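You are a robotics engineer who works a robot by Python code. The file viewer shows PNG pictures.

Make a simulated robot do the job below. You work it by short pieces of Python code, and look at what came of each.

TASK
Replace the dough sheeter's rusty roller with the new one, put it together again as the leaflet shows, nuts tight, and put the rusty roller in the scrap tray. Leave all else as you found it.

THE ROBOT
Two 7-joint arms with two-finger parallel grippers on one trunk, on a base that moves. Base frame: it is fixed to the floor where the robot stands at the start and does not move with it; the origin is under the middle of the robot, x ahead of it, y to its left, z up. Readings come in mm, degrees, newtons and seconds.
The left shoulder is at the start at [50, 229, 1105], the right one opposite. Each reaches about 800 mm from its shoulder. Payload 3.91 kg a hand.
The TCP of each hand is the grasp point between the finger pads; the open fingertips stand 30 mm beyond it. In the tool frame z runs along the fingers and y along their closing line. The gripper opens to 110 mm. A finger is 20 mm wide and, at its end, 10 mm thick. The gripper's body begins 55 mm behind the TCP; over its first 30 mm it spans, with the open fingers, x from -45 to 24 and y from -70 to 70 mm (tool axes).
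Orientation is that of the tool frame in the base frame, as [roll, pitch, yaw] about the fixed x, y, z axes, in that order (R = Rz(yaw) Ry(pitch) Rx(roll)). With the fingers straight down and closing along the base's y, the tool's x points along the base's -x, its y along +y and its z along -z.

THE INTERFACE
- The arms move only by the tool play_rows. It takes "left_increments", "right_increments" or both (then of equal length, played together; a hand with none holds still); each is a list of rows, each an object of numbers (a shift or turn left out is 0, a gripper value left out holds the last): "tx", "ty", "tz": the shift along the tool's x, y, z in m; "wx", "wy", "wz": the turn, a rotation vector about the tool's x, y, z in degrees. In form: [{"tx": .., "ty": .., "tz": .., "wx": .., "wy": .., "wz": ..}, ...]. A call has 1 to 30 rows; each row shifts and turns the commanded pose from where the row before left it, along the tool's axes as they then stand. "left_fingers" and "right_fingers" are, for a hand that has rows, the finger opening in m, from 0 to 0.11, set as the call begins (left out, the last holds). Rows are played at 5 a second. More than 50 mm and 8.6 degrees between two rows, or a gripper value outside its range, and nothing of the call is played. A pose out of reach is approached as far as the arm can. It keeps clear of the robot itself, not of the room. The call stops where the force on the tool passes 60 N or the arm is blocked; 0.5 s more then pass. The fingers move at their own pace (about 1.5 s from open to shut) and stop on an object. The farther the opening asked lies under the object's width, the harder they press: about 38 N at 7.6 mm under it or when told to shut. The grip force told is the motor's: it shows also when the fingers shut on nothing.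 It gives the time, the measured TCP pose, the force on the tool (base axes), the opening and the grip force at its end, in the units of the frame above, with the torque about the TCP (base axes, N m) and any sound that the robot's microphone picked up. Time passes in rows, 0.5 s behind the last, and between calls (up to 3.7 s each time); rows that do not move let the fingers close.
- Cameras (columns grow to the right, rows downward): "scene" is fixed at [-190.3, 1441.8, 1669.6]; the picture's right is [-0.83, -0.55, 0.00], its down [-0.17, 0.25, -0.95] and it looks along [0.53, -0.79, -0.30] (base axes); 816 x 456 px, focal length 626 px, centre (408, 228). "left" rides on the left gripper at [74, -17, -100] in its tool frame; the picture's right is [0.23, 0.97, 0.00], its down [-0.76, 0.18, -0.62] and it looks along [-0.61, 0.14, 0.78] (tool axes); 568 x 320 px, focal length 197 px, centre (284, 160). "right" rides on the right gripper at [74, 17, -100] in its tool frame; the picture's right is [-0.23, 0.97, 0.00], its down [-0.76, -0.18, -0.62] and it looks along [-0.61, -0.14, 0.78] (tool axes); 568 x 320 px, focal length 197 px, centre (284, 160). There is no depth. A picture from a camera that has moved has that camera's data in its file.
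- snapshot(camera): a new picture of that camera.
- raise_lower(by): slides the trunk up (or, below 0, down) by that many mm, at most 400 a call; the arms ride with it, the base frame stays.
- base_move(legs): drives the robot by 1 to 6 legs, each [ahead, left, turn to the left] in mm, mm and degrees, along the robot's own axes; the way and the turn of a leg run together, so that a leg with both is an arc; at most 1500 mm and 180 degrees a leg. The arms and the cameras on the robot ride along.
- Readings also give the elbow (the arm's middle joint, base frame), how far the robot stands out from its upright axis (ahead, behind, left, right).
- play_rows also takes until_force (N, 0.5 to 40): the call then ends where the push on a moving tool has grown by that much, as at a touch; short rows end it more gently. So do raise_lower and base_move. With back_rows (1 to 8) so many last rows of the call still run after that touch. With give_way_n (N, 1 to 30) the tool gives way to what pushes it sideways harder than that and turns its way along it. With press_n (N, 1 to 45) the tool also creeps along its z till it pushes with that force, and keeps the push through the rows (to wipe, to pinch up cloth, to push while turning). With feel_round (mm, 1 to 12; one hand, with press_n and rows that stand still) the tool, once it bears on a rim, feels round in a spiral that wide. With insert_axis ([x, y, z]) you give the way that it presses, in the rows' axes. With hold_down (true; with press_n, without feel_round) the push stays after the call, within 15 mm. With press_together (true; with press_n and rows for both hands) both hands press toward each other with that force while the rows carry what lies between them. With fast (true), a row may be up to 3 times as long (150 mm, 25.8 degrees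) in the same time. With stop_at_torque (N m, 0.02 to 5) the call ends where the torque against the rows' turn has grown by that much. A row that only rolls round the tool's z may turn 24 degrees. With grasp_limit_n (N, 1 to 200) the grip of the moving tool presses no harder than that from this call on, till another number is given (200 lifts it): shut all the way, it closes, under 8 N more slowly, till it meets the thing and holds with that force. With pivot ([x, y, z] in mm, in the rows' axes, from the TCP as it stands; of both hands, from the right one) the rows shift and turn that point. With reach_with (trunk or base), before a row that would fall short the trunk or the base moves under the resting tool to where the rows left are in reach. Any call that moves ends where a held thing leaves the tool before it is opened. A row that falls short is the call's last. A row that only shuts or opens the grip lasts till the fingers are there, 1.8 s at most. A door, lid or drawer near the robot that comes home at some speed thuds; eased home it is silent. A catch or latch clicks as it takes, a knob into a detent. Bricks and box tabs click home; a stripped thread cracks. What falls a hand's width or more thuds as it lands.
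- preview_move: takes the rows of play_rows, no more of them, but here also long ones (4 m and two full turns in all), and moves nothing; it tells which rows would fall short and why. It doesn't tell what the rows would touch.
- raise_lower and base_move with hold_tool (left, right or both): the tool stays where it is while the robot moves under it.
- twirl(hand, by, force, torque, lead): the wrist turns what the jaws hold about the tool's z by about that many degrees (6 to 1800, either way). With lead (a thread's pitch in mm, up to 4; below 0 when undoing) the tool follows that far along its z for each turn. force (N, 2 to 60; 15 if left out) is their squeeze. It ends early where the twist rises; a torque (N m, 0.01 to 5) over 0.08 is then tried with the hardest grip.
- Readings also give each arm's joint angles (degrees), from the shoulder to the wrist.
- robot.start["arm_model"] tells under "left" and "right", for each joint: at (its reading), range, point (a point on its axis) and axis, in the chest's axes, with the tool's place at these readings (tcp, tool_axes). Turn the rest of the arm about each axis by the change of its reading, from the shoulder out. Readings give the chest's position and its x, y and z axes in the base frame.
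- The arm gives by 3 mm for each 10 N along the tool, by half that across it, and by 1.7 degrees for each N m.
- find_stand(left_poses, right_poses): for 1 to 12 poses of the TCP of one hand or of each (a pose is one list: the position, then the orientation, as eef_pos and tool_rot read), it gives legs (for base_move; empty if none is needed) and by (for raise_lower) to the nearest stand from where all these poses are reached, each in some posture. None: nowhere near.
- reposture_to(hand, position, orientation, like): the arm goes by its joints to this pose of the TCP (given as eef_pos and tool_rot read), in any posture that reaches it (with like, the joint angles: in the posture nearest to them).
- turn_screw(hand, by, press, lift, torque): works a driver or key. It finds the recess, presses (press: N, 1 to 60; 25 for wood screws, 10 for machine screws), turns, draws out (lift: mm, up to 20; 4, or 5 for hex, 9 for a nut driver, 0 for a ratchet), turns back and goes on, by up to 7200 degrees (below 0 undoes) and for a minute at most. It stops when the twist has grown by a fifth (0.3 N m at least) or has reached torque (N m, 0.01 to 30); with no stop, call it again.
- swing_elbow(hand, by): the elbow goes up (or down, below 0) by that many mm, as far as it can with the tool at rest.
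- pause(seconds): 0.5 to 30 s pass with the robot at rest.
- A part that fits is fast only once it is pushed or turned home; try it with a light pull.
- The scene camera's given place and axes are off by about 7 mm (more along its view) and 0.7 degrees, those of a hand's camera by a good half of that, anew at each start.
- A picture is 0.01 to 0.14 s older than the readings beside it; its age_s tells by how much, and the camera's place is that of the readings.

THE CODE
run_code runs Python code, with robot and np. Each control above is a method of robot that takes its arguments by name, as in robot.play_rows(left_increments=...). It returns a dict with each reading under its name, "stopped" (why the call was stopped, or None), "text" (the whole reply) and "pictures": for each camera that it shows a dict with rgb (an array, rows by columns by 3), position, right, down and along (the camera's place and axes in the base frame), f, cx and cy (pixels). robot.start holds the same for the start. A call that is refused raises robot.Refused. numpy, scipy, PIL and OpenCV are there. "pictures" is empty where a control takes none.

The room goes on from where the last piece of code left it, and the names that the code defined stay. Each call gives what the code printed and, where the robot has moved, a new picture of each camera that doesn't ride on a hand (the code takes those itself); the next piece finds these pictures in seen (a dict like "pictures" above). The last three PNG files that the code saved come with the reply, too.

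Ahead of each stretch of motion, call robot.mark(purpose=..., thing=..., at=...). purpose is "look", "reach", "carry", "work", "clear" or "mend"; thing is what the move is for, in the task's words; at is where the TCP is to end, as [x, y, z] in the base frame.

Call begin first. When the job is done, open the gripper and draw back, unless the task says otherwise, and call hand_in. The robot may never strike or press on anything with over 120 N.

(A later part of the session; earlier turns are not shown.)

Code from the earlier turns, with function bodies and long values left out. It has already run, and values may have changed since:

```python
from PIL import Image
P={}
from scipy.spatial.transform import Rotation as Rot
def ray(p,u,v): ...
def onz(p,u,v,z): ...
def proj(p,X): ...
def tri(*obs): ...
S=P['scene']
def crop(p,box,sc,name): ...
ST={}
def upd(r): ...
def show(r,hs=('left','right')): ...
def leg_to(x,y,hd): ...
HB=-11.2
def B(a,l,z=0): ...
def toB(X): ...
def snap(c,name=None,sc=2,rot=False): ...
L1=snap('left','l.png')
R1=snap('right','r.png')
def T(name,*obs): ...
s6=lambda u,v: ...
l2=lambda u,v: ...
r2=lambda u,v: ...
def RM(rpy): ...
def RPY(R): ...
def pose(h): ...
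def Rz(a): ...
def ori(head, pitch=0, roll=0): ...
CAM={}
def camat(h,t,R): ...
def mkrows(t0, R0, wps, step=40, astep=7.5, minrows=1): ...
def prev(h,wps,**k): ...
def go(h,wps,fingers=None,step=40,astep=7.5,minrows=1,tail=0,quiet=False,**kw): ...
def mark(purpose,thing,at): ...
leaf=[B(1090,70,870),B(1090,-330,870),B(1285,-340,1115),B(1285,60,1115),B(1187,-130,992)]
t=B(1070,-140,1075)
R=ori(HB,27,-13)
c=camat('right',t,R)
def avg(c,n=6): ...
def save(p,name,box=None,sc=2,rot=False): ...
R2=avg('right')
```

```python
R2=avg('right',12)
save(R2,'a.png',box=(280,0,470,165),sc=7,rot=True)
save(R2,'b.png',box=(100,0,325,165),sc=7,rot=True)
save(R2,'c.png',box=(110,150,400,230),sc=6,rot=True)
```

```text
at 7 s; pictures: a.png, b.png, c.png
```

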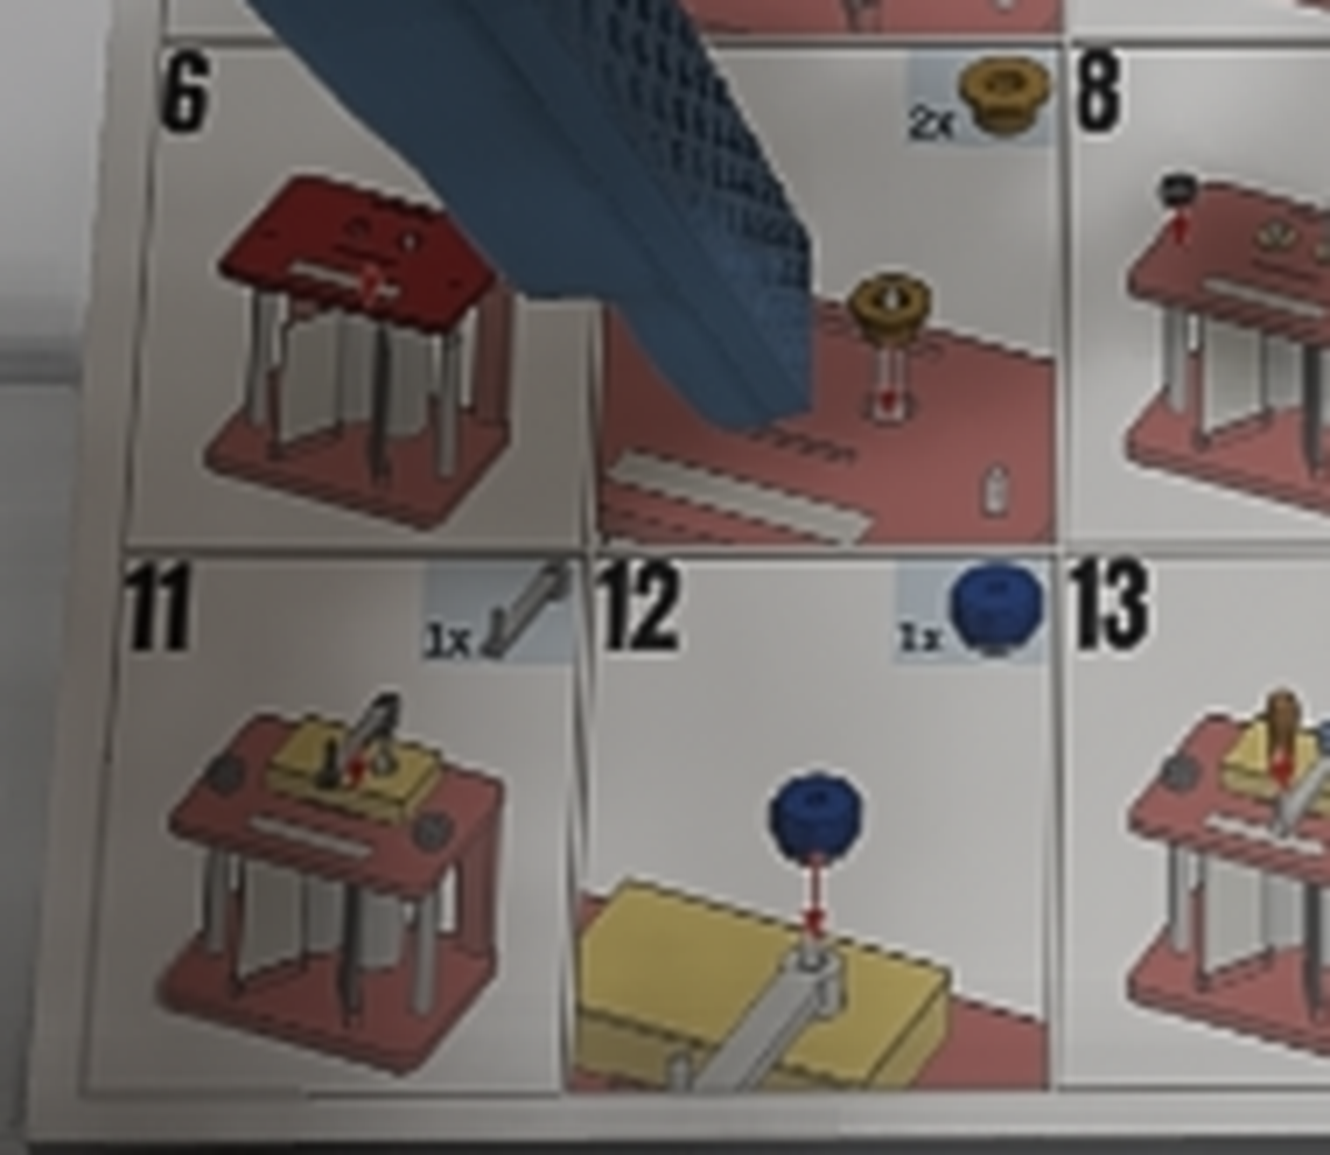

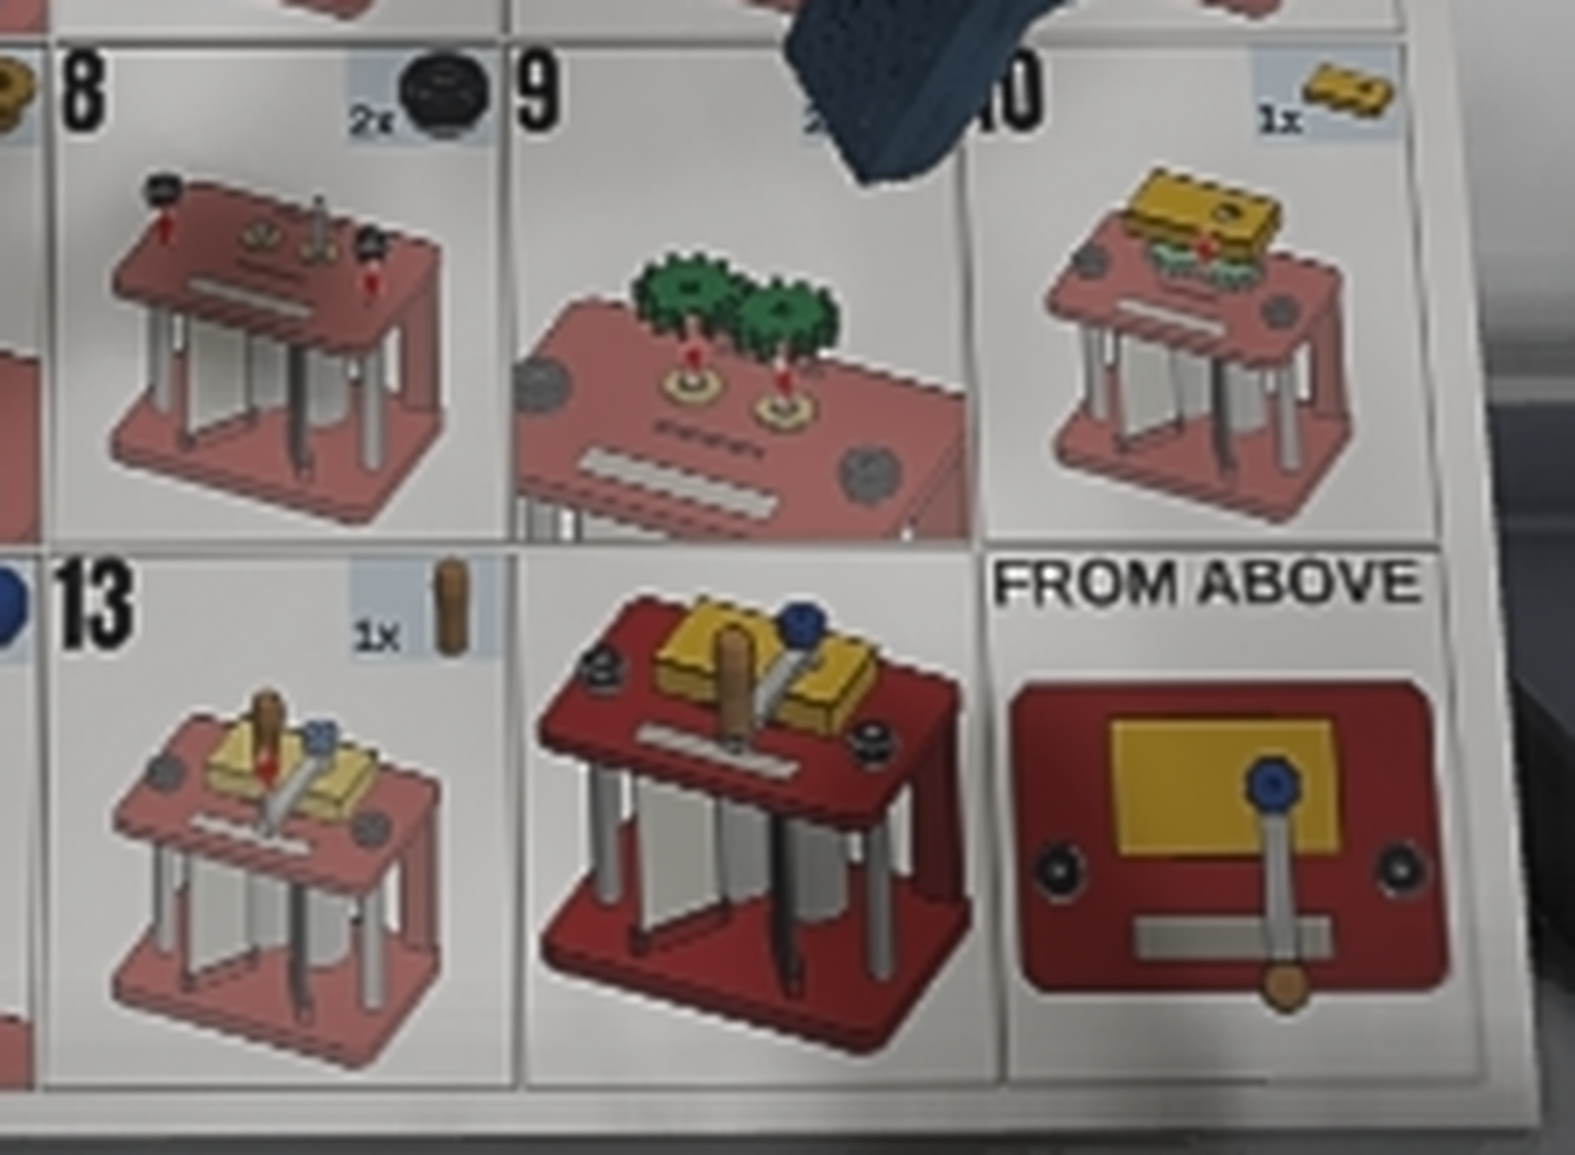

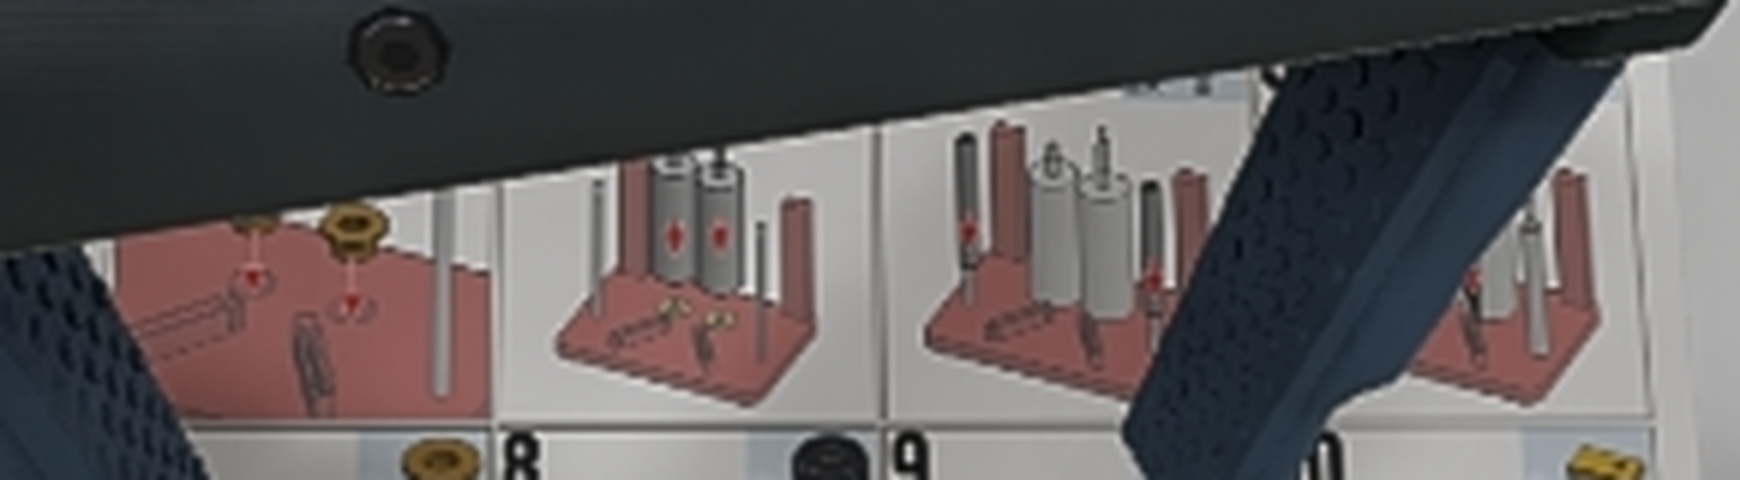

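```python
r=robot.snapshot(camera='right'); print([k for k in r.keys()]); 
VIEW={'L0':('left',P['left']),'R0':('right',P['right']),'S':('scene',S),'L1':('left',L1),'R1':('right',R1),'R2':('right',R2)}
t=B(900,-170,1085);R=ori(HB-12,30,-13)
c=camat('right',t,R); print(toB(c['position']),[proj(c,x).round() for x in [B(1025,-330,1080),B(1025,-330,880),B(1038,-406,887),B(1195,-550,880)]])
mark('reach','crank',t)
r=go('right',[(t,R)])
R3=avg('right'); VIEW['R3']=('right',R3); save(R3,'r.png',sc=3,rot=True)
```

```text
['stopped', 'text', 'taken', 'pictures']
[ 787.2  -146.31 1133.08] [array([189., 196.]), array([209.,  82.]), array([176.,  96.]), array([171., 138.])]
stopped: None | clock 8.8
right [851.1, -339.7, 1084.8] [-172.7, 29.3, 171.5] F [-0.2, 0.3, -0.3] T [0.01, 0.0, 0.02] open 110.3 grip 0.0 q [99.3, 46.7, -97.0, 107.2, -113.0, 79.1, -117.7]
  err [ 1.26  1.87 -0.2 ] [ 0.07 -0.16 -0.18]
at 9 s; pictures: scene, r.png
```

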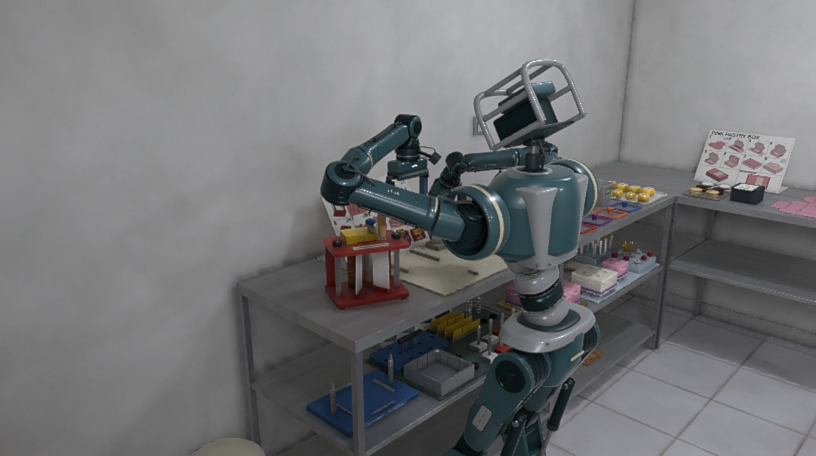

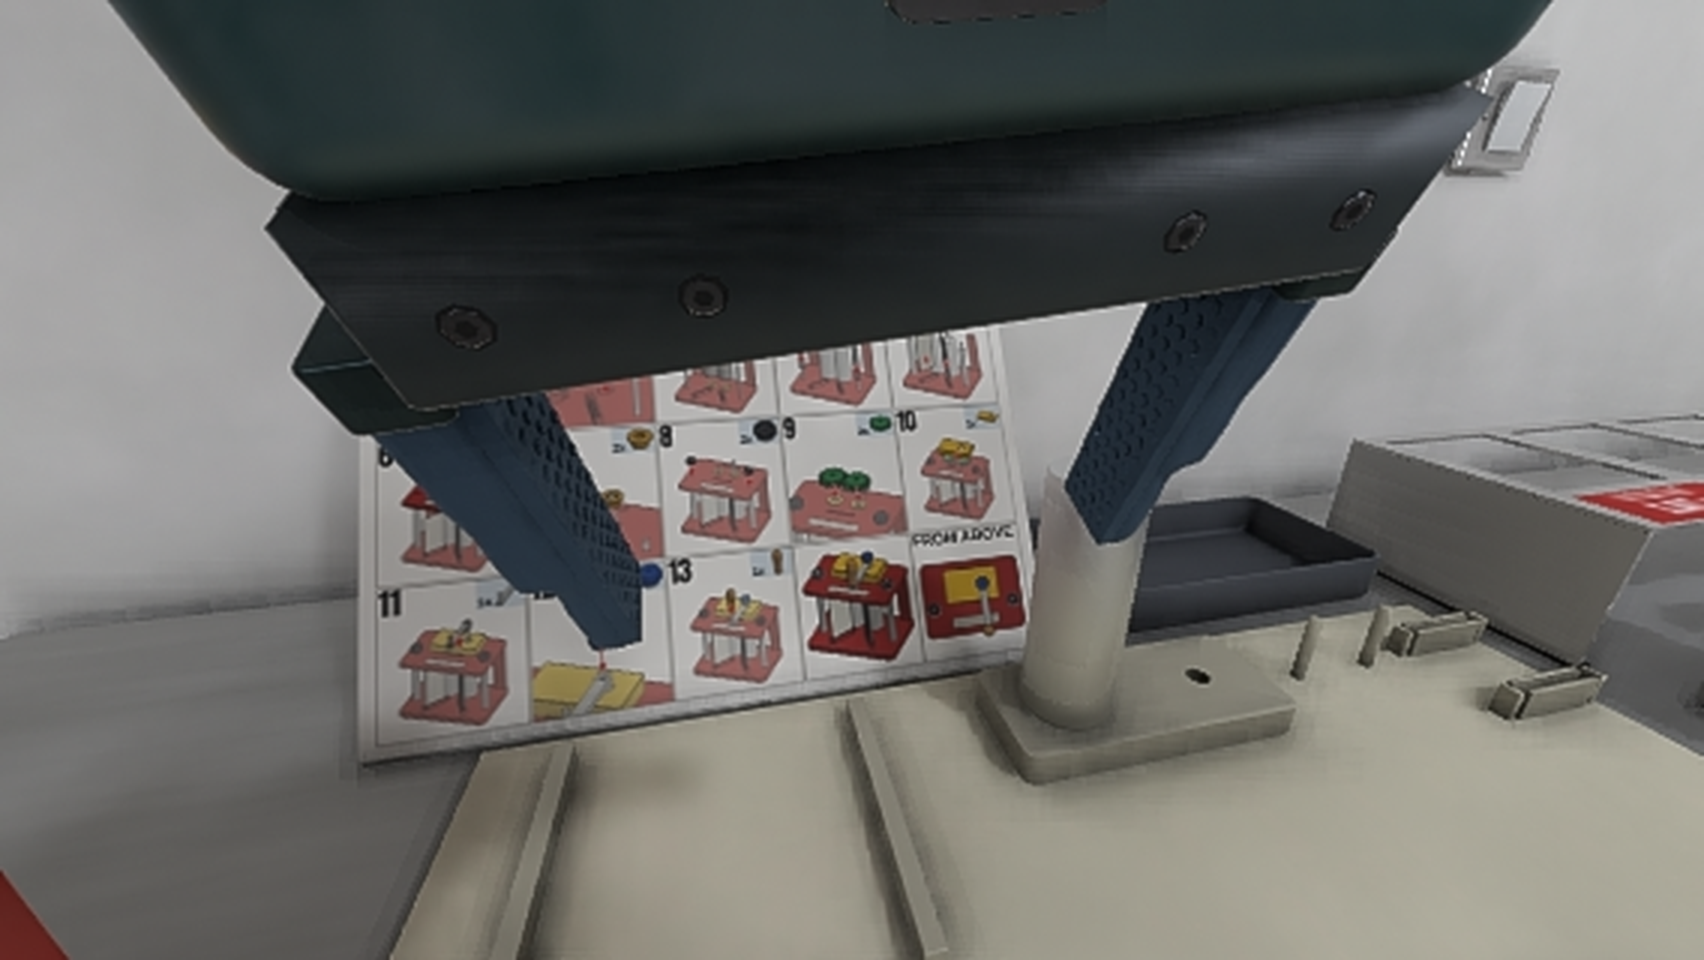

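```python
HM=-35.
t=B(850,165,1205);R=ori(HM,0,0)
prev('left',[(t,R)])
mark('reach','blue nut',t)
r=go('left',[(t,R)],fingers=80)
L2=avg('left'); VIEW['L2']=('left',L2); save(L2,'l.png',sc=3,rot=True)
print(robot.snapshot(camera='left')['text'])
```

```text
5 rows: every row is in reach
stopped: None | clock 10.3
left [864.3, -5.0, 1205.7] [179.9, -0.2, 144.8] F [0.4, -0.2, 0.5] T [0.05, -0.01, 0.02] open 80.0 grip 0.1 q [110.8, 28.2, -88.9, 84.7, 107.7, -102.6, 34.8]
  err [-1.56 -1.76  0.7 ] [ 0.2   0.11 -0.2 ]
taken
at 10 s; pictures: scene, l.png
```

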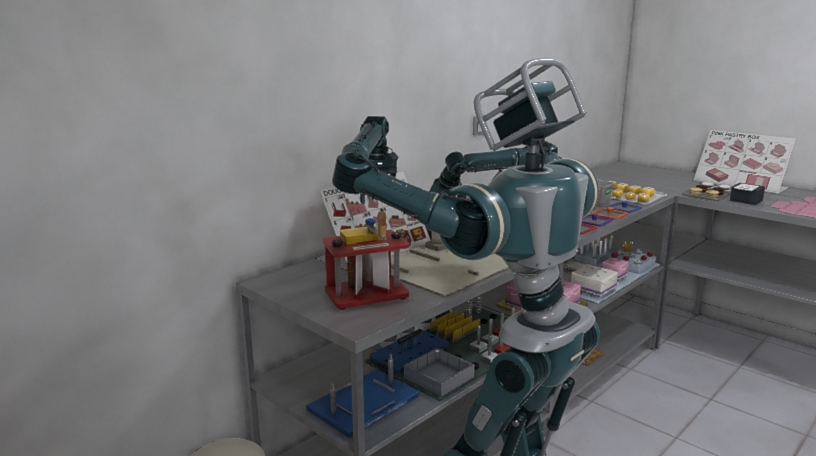

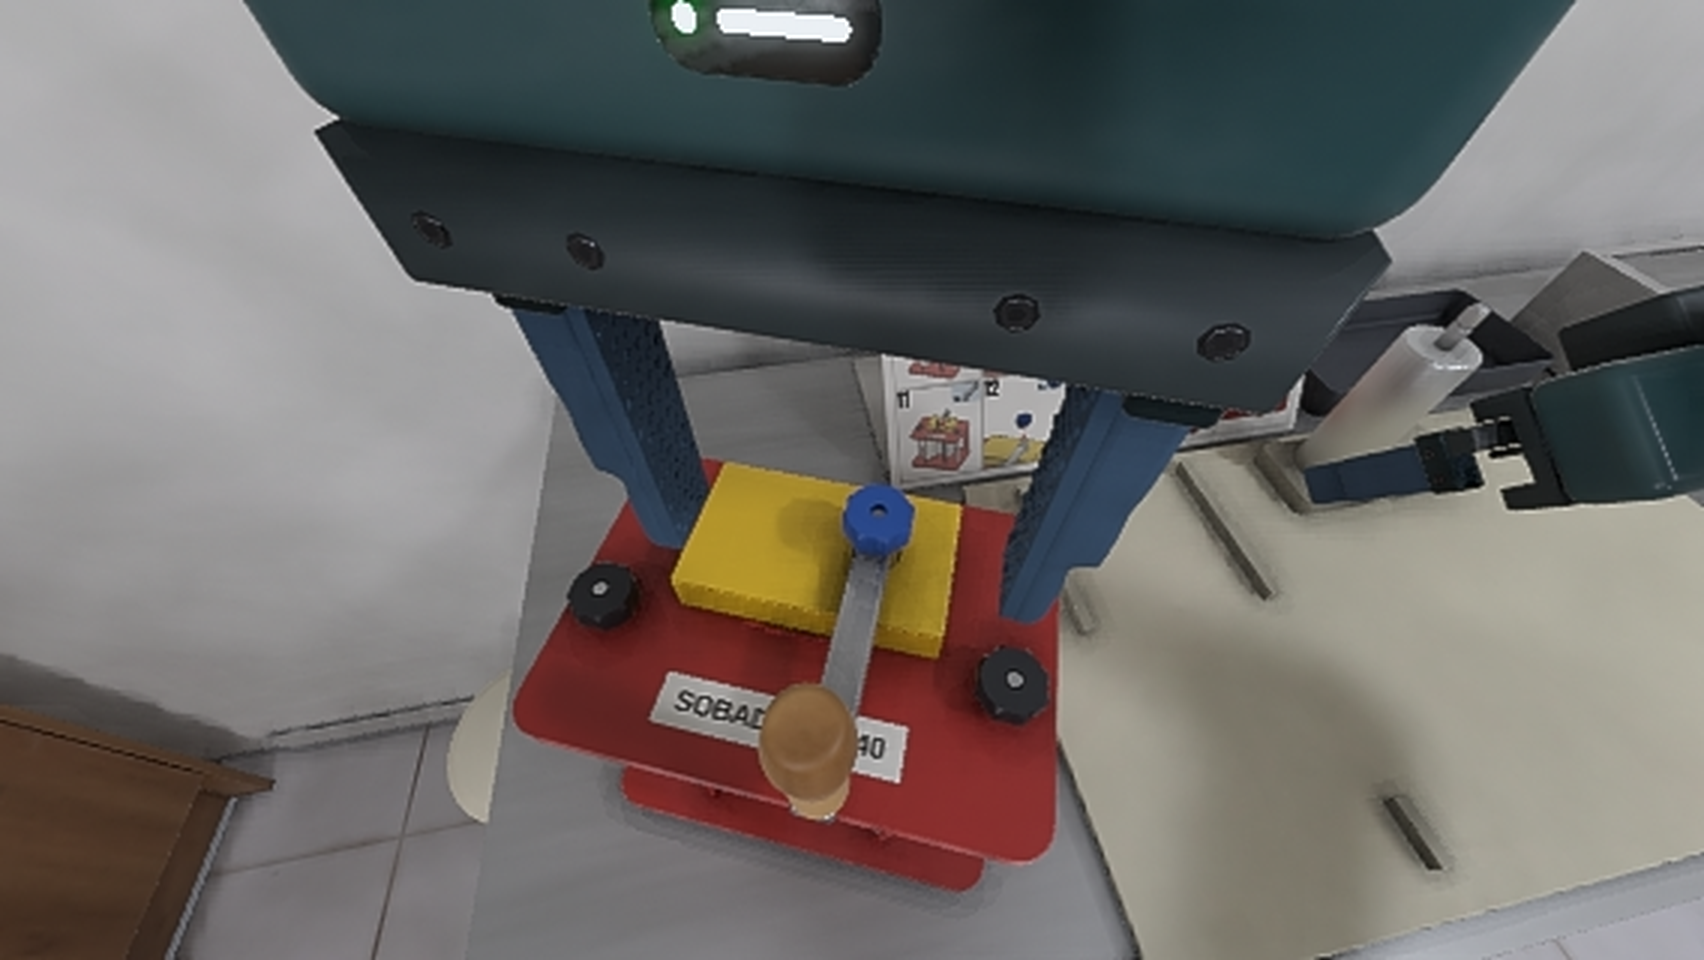

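```python
Rh=ori(HB+15,75,0)
hp=B(815,182,1108)
t=hp-Rh[:,2]*85
t0,R0=pose('right')
def slerp(Ra,Rb,s): return Ra@Rot.from_rotvec(Rot.from_matrix(Ra.T@Rb).as_rotvec()*s).as_matrix()
def bez(t0,R0,ctrl,t1,R1_,n=10):
    pts=[np.array(t0,float)]+[np.array(c,float) for c in ctrl]+[np.array(t1,float)]
    out=[]
    for i in range(1,n+1):
        s=i/n;q=list(pts)
        while len(q)>1: q=[q[j]*(1-s)+q[j+1]*s for j in range(len(q)-1)]
        out.append((q[0],slerp(R0,R1_,s)))
    return out
w=bez(t0,R0,[B(725,-50,1135)],t,Rh,12)
print([toB(x[0]).round() for x in w])
pr=prev('right',w,step=48,astep=8.4); print(pr)
```

```text
[array([ 873., -148., 1093.]), array([ 847., -126., 1100.]), array([ 825., -103., 1107.]), array([ 804.,  -79., 1112.]), array([ 787.,  -54., 1117.]), array([ 772.,  -27., 1121.]), array([ 759.,    1., 1125.]), array([ 749.,   31., 1127.]), array([ 742.,   61., 1129.]), array([ 737.,   93., 1130.]), array([ 735.,  126., 1130.]), array([ 736.,  161., 1130.])]
12 rows: every row is in reach
{'stopped': None, 'text': 'every row is in reach', 'every row is in reach': '', 'pictures': {}}
at 10 s; pictures: scene
```

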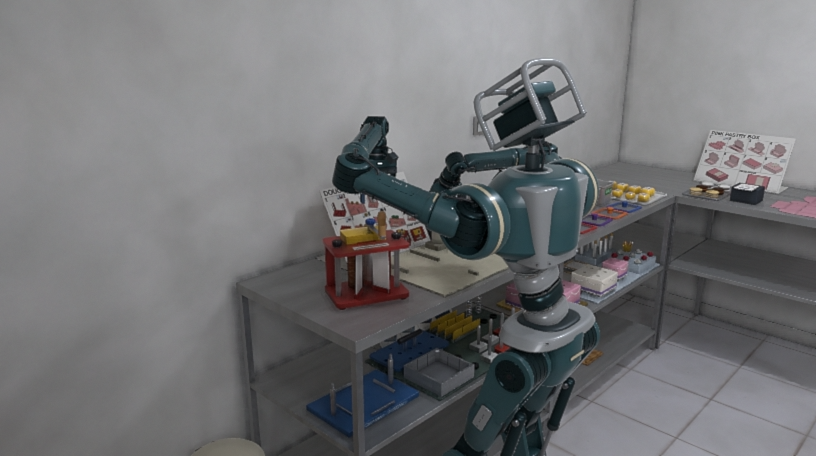

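```python
mark('reach','crank handle',t)
r=go('right',w,fingers=60,step=48,astep=8.4)
print(r['right_elbow'],r['chest position'])
R4=avg('right'); VIEW['R4']=('right',R4); save(R4,'r.png',sc=3,rot=True)
L2b=avg('left'); save(L2b,'l.png',sc=3,rot=True); VIEW['L2b']=('left',L2b)
```

```text
stopped: None | clock 13.1
right [755.0, 15.2, 1128.1] [-178.6, 74.9, -175.1] F [0.4, 0.3, 0.7] T [0.0, 0.02, -0.01] open 60.5 grip 0.1 q [114.1, -12.7, -110.9, 120.7, -146.2, 98.6, -51.9]
  err [ 2.09  0.41 -1.9 ] [-0.37  0.07 -0.25]
[657.2, -232.5, 1339.9] [367.4, -26.9, 1226.8]
at 13 s; pictures: scene, r.png, l.png
```

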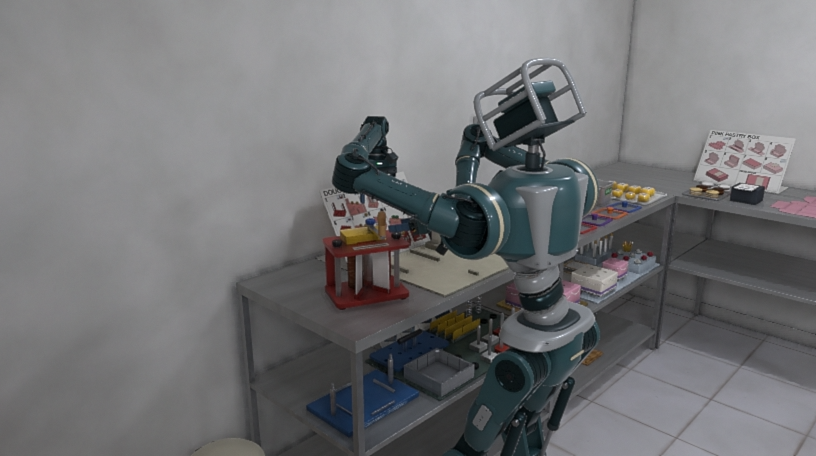

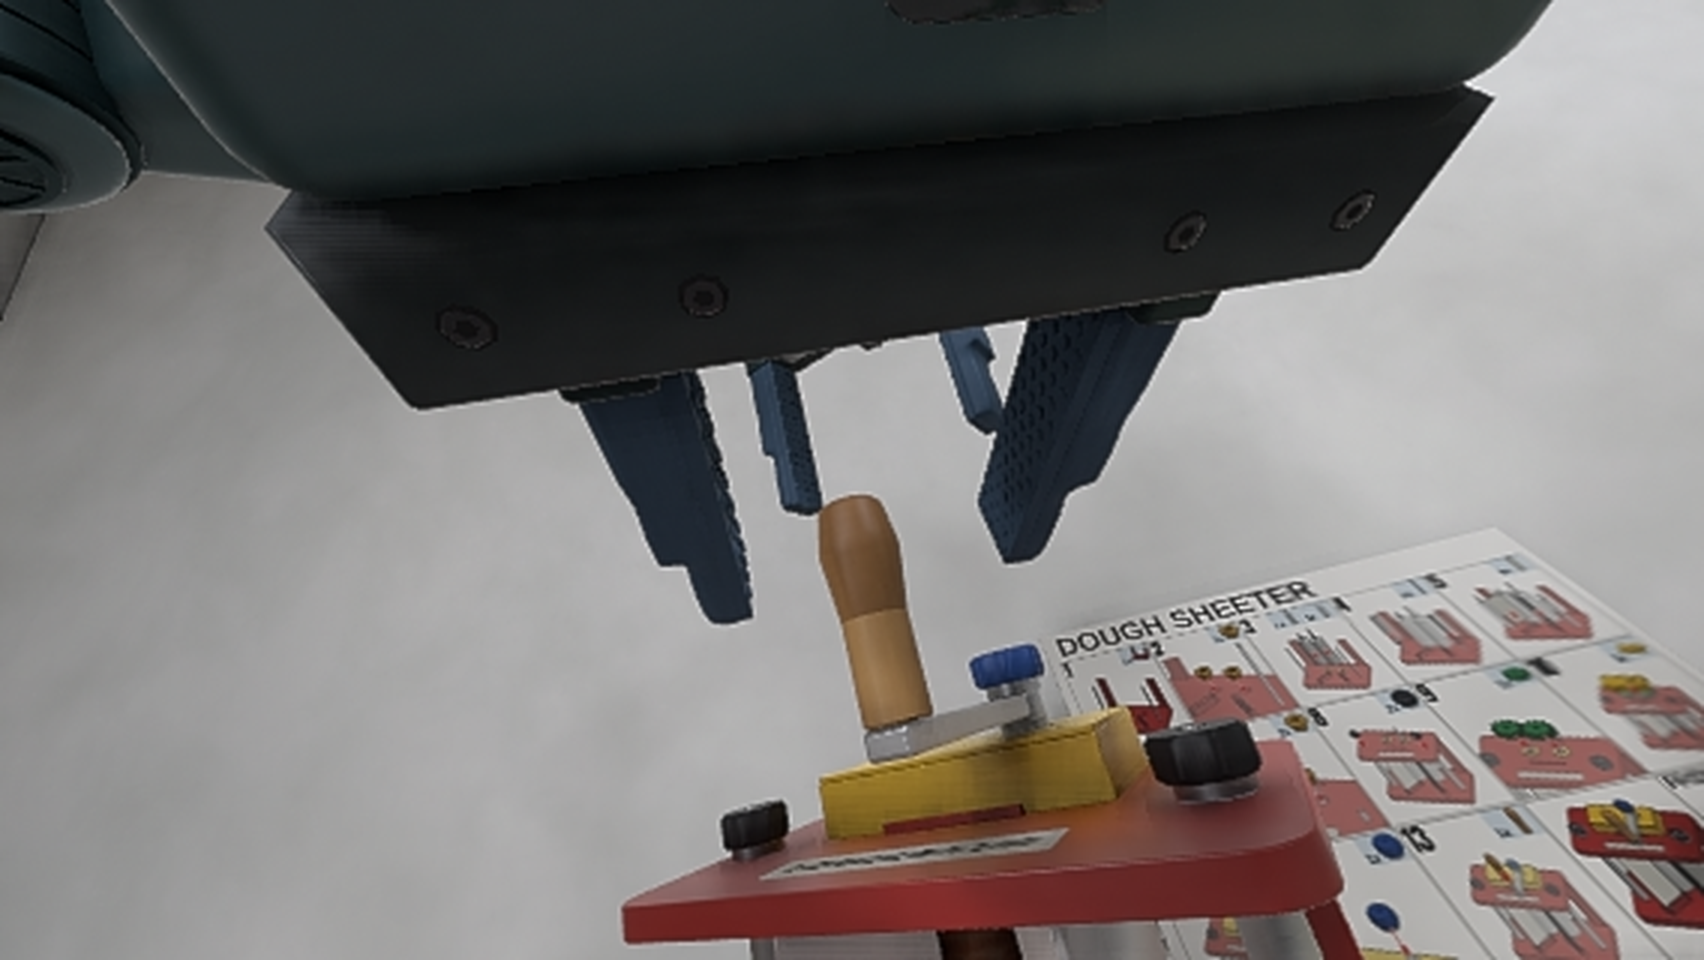

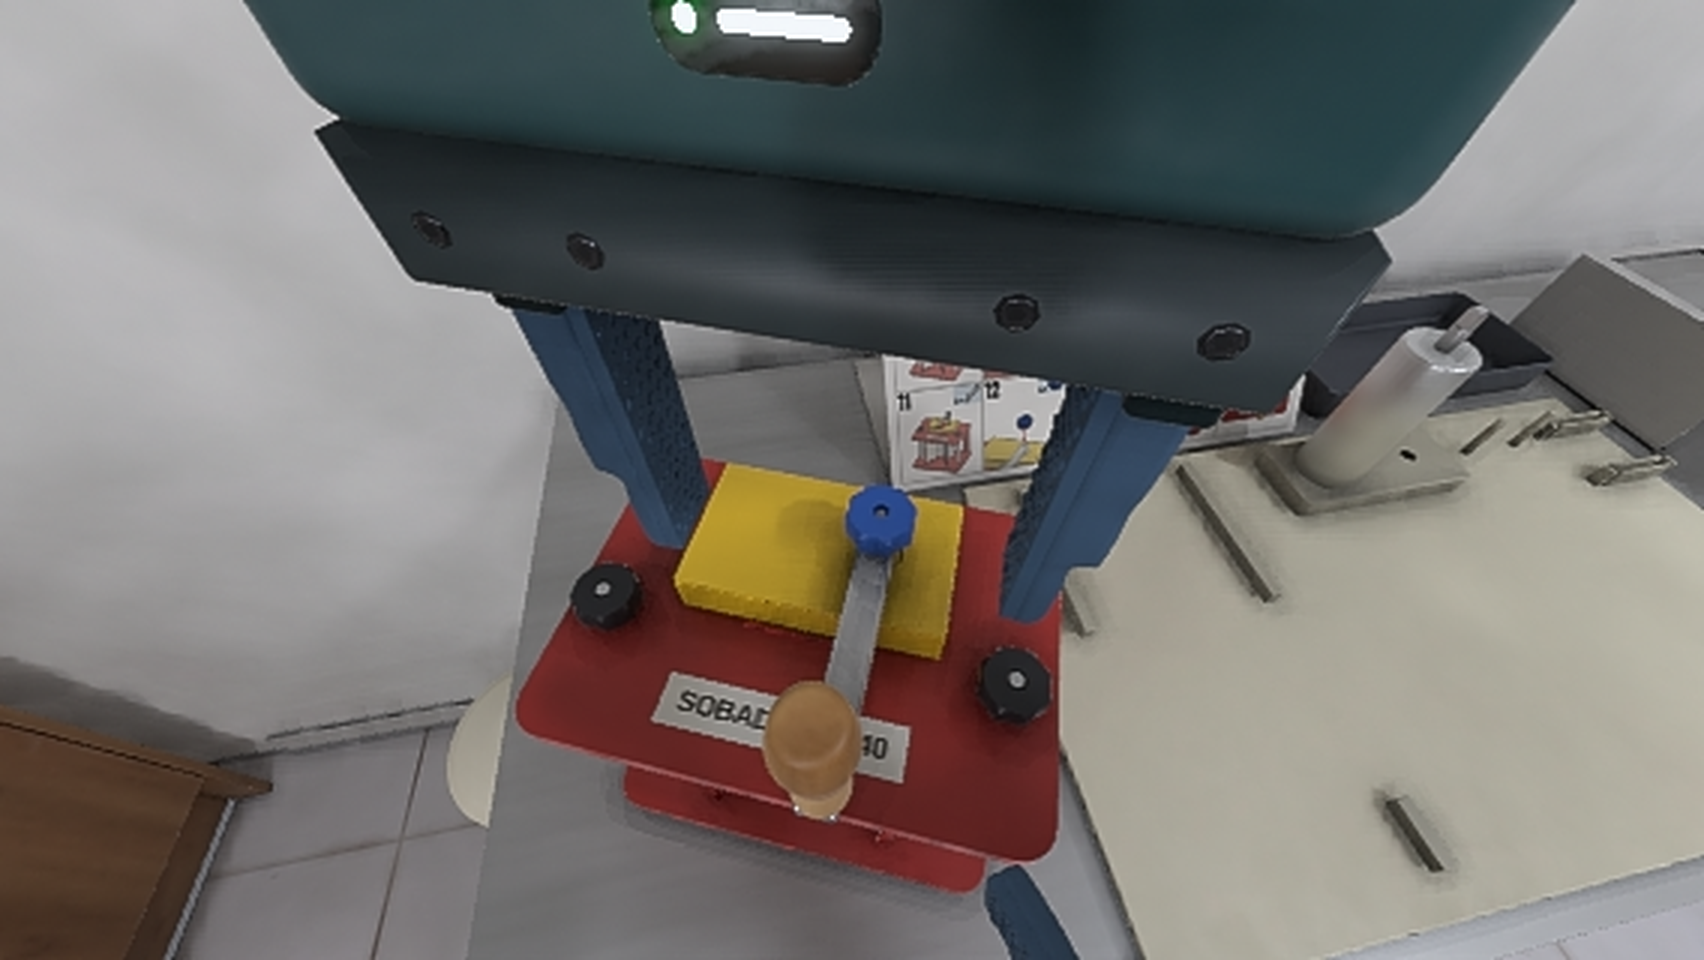

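```python
from PIL import ImageDraw
def flip(p):
    q=dict(p); q['rgb']=np.ascontiguousarray(p['rgb'][::-1,::-1]); q['right']=-np.array(p['right']); q['down']=-np.array(p['down']); return q
V={k:(c,(flip(p) if c!='scene' else p)) for k,(c,p) in VIEW.items()}
def zoom(p,box,sc,name=None,pts=(),gam=1.0,stepg=10):
    a=p['rgb']
    if gam!=1: a=(255*(a/255.)**gam).astype(np.uint8)
    im=Image.fromarray(a).crop(box); im=im.resize((im.width*sc,im.height*sc),Image.BICUBIC)
    d=ImageDraw.Draw(im)
    for u in range((box[0]//stepg+1)*stepg,box[2],stepg):
        d.text(((u-box[0])*sc-8,2),str(u),fill=(0,255,255))
        for v in range((box[1]//stepg+1)*stepg,box[3],stepg):
            x,y=(u-box[0])*sc,(v-box[1])*sc; d.point([(x,y),(x+1,y),(x-1,y),(x,y+1),(x,y-1)],fill=(0,255,255))
    for v in range((box[1]//stepg+1)*stepg,box[3],stepg): d.text((2,(v-box[1])*sc-5),str(v),fill=(0,255,255))
    for q in pts:
        x,y=(q[0]-box[0])*sc,(q[1]-box[1])*sc; d.ellipse([x-2,y-2,x+2,y+2],fill=(0,255,0))
    if name: im.save(name)
    return im
zoom(V['L2b'][1],(165,110,375,300),6,'a.png',gam=0.8)
zoom(V['R4'][1],(200,160,460,320),6,'b.png',gam=0.8)
zoom(V['R1'][1],(10,120,330,290),5,'c.png',gam=0.8)
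```

```text
at 13 s; pictures: a.png, b.png, c.png
```

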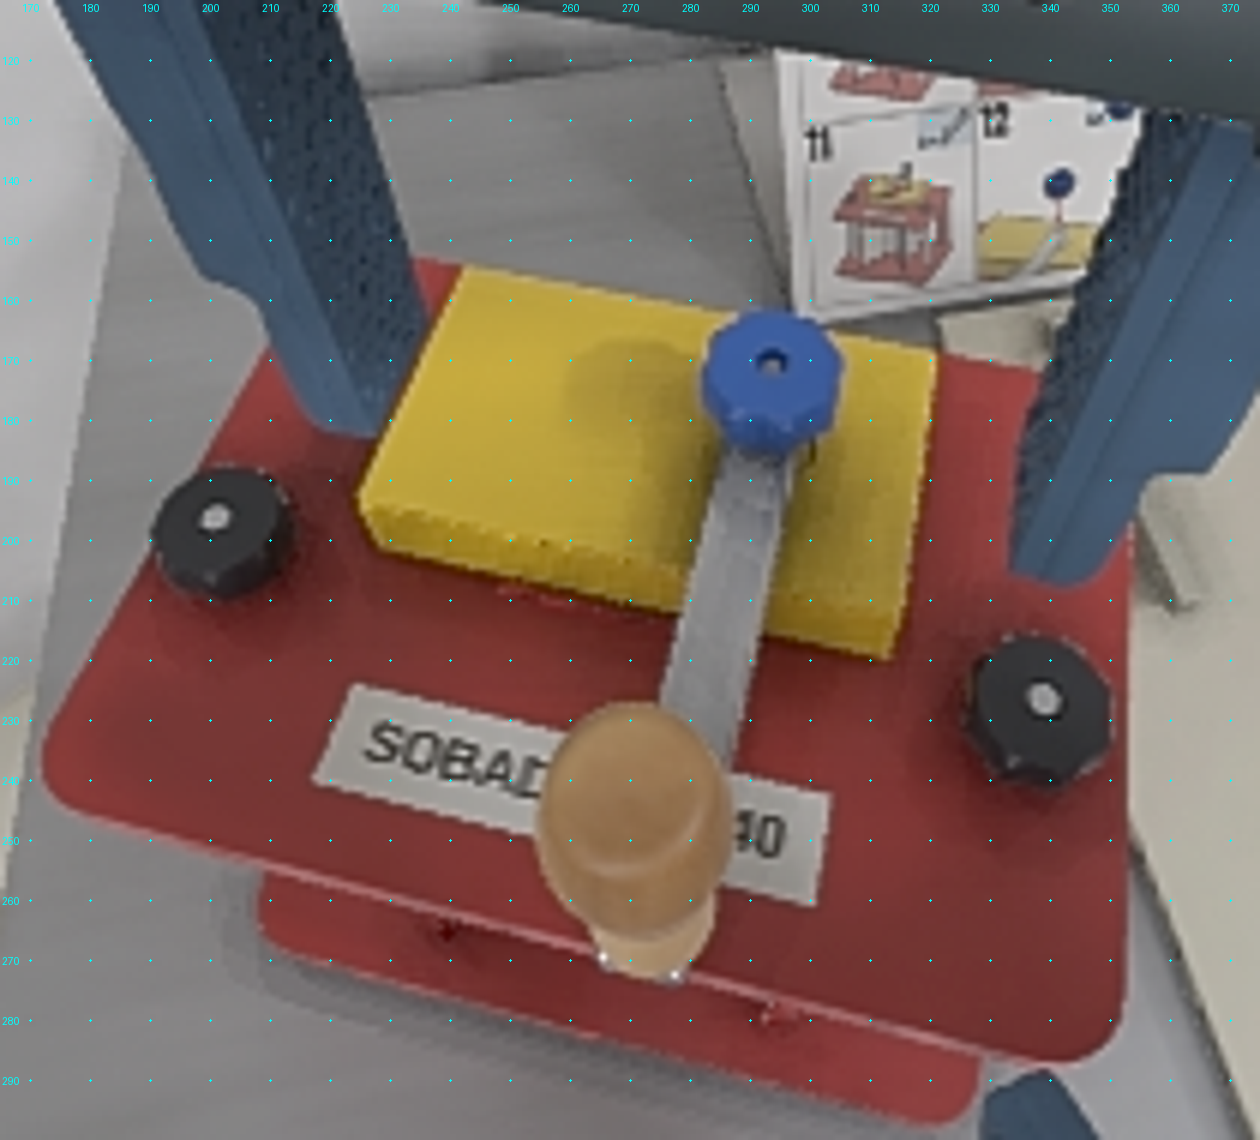

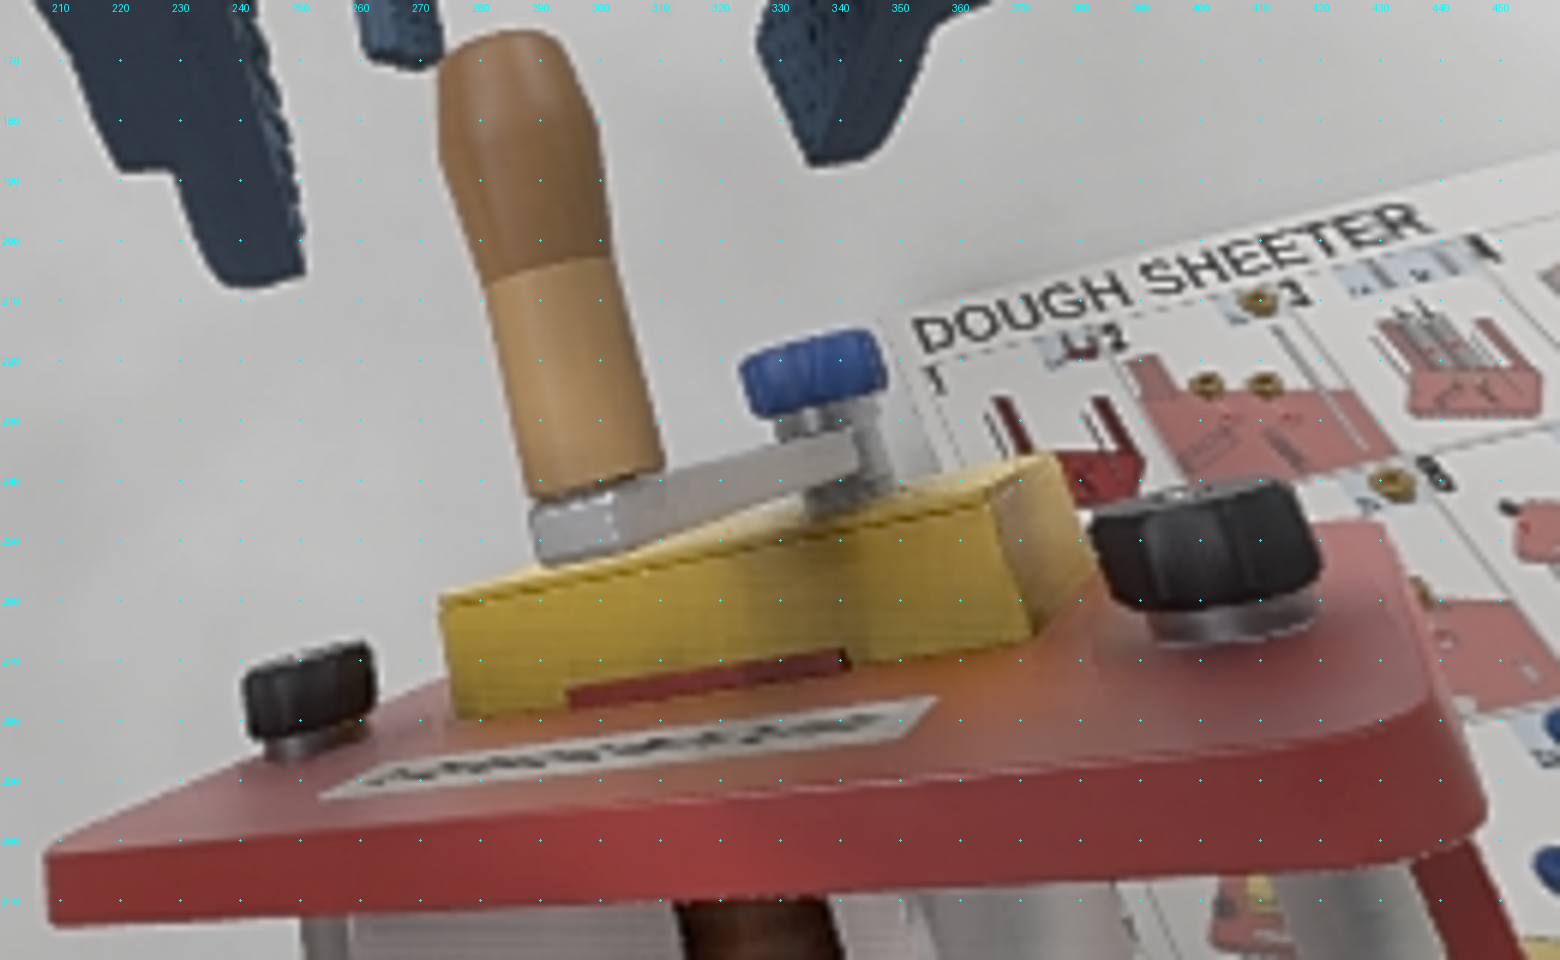

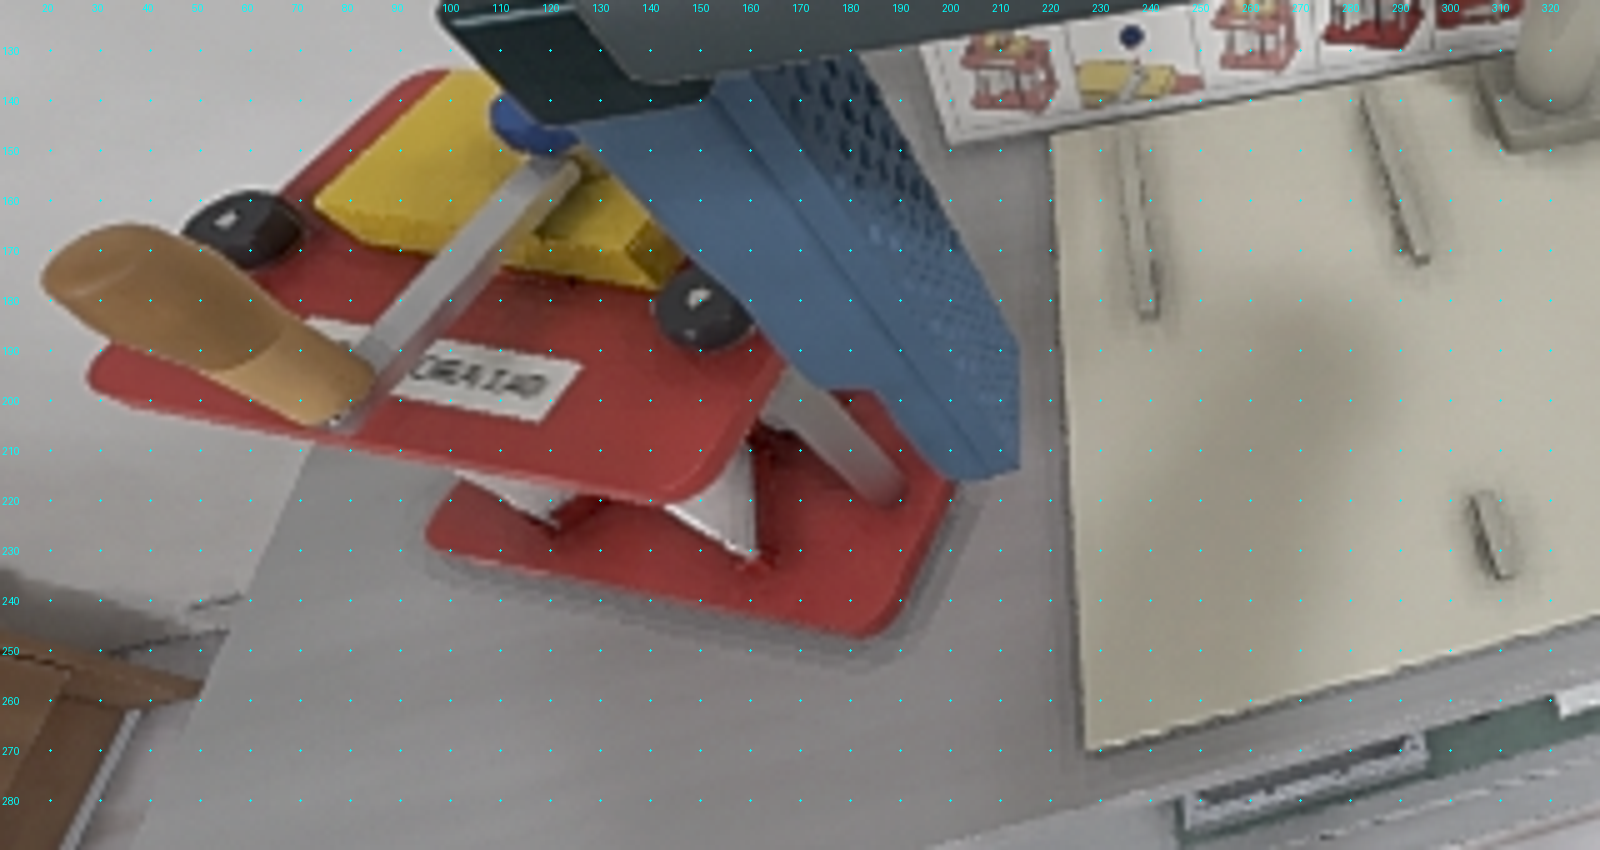

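```python
zoom(V['L1'][1],(195,105,400,290),6,'a.png',gam=0.8)
zoom(V['L1'][1],(400,40,568,295),5,'b.png',gam=0.9)
zoom(V['L2b'][1],(370,80,568,300),6,'c.png',gam=0.9)
```

```text
at 13 s; pictures: a.png, b.png, c.png
```

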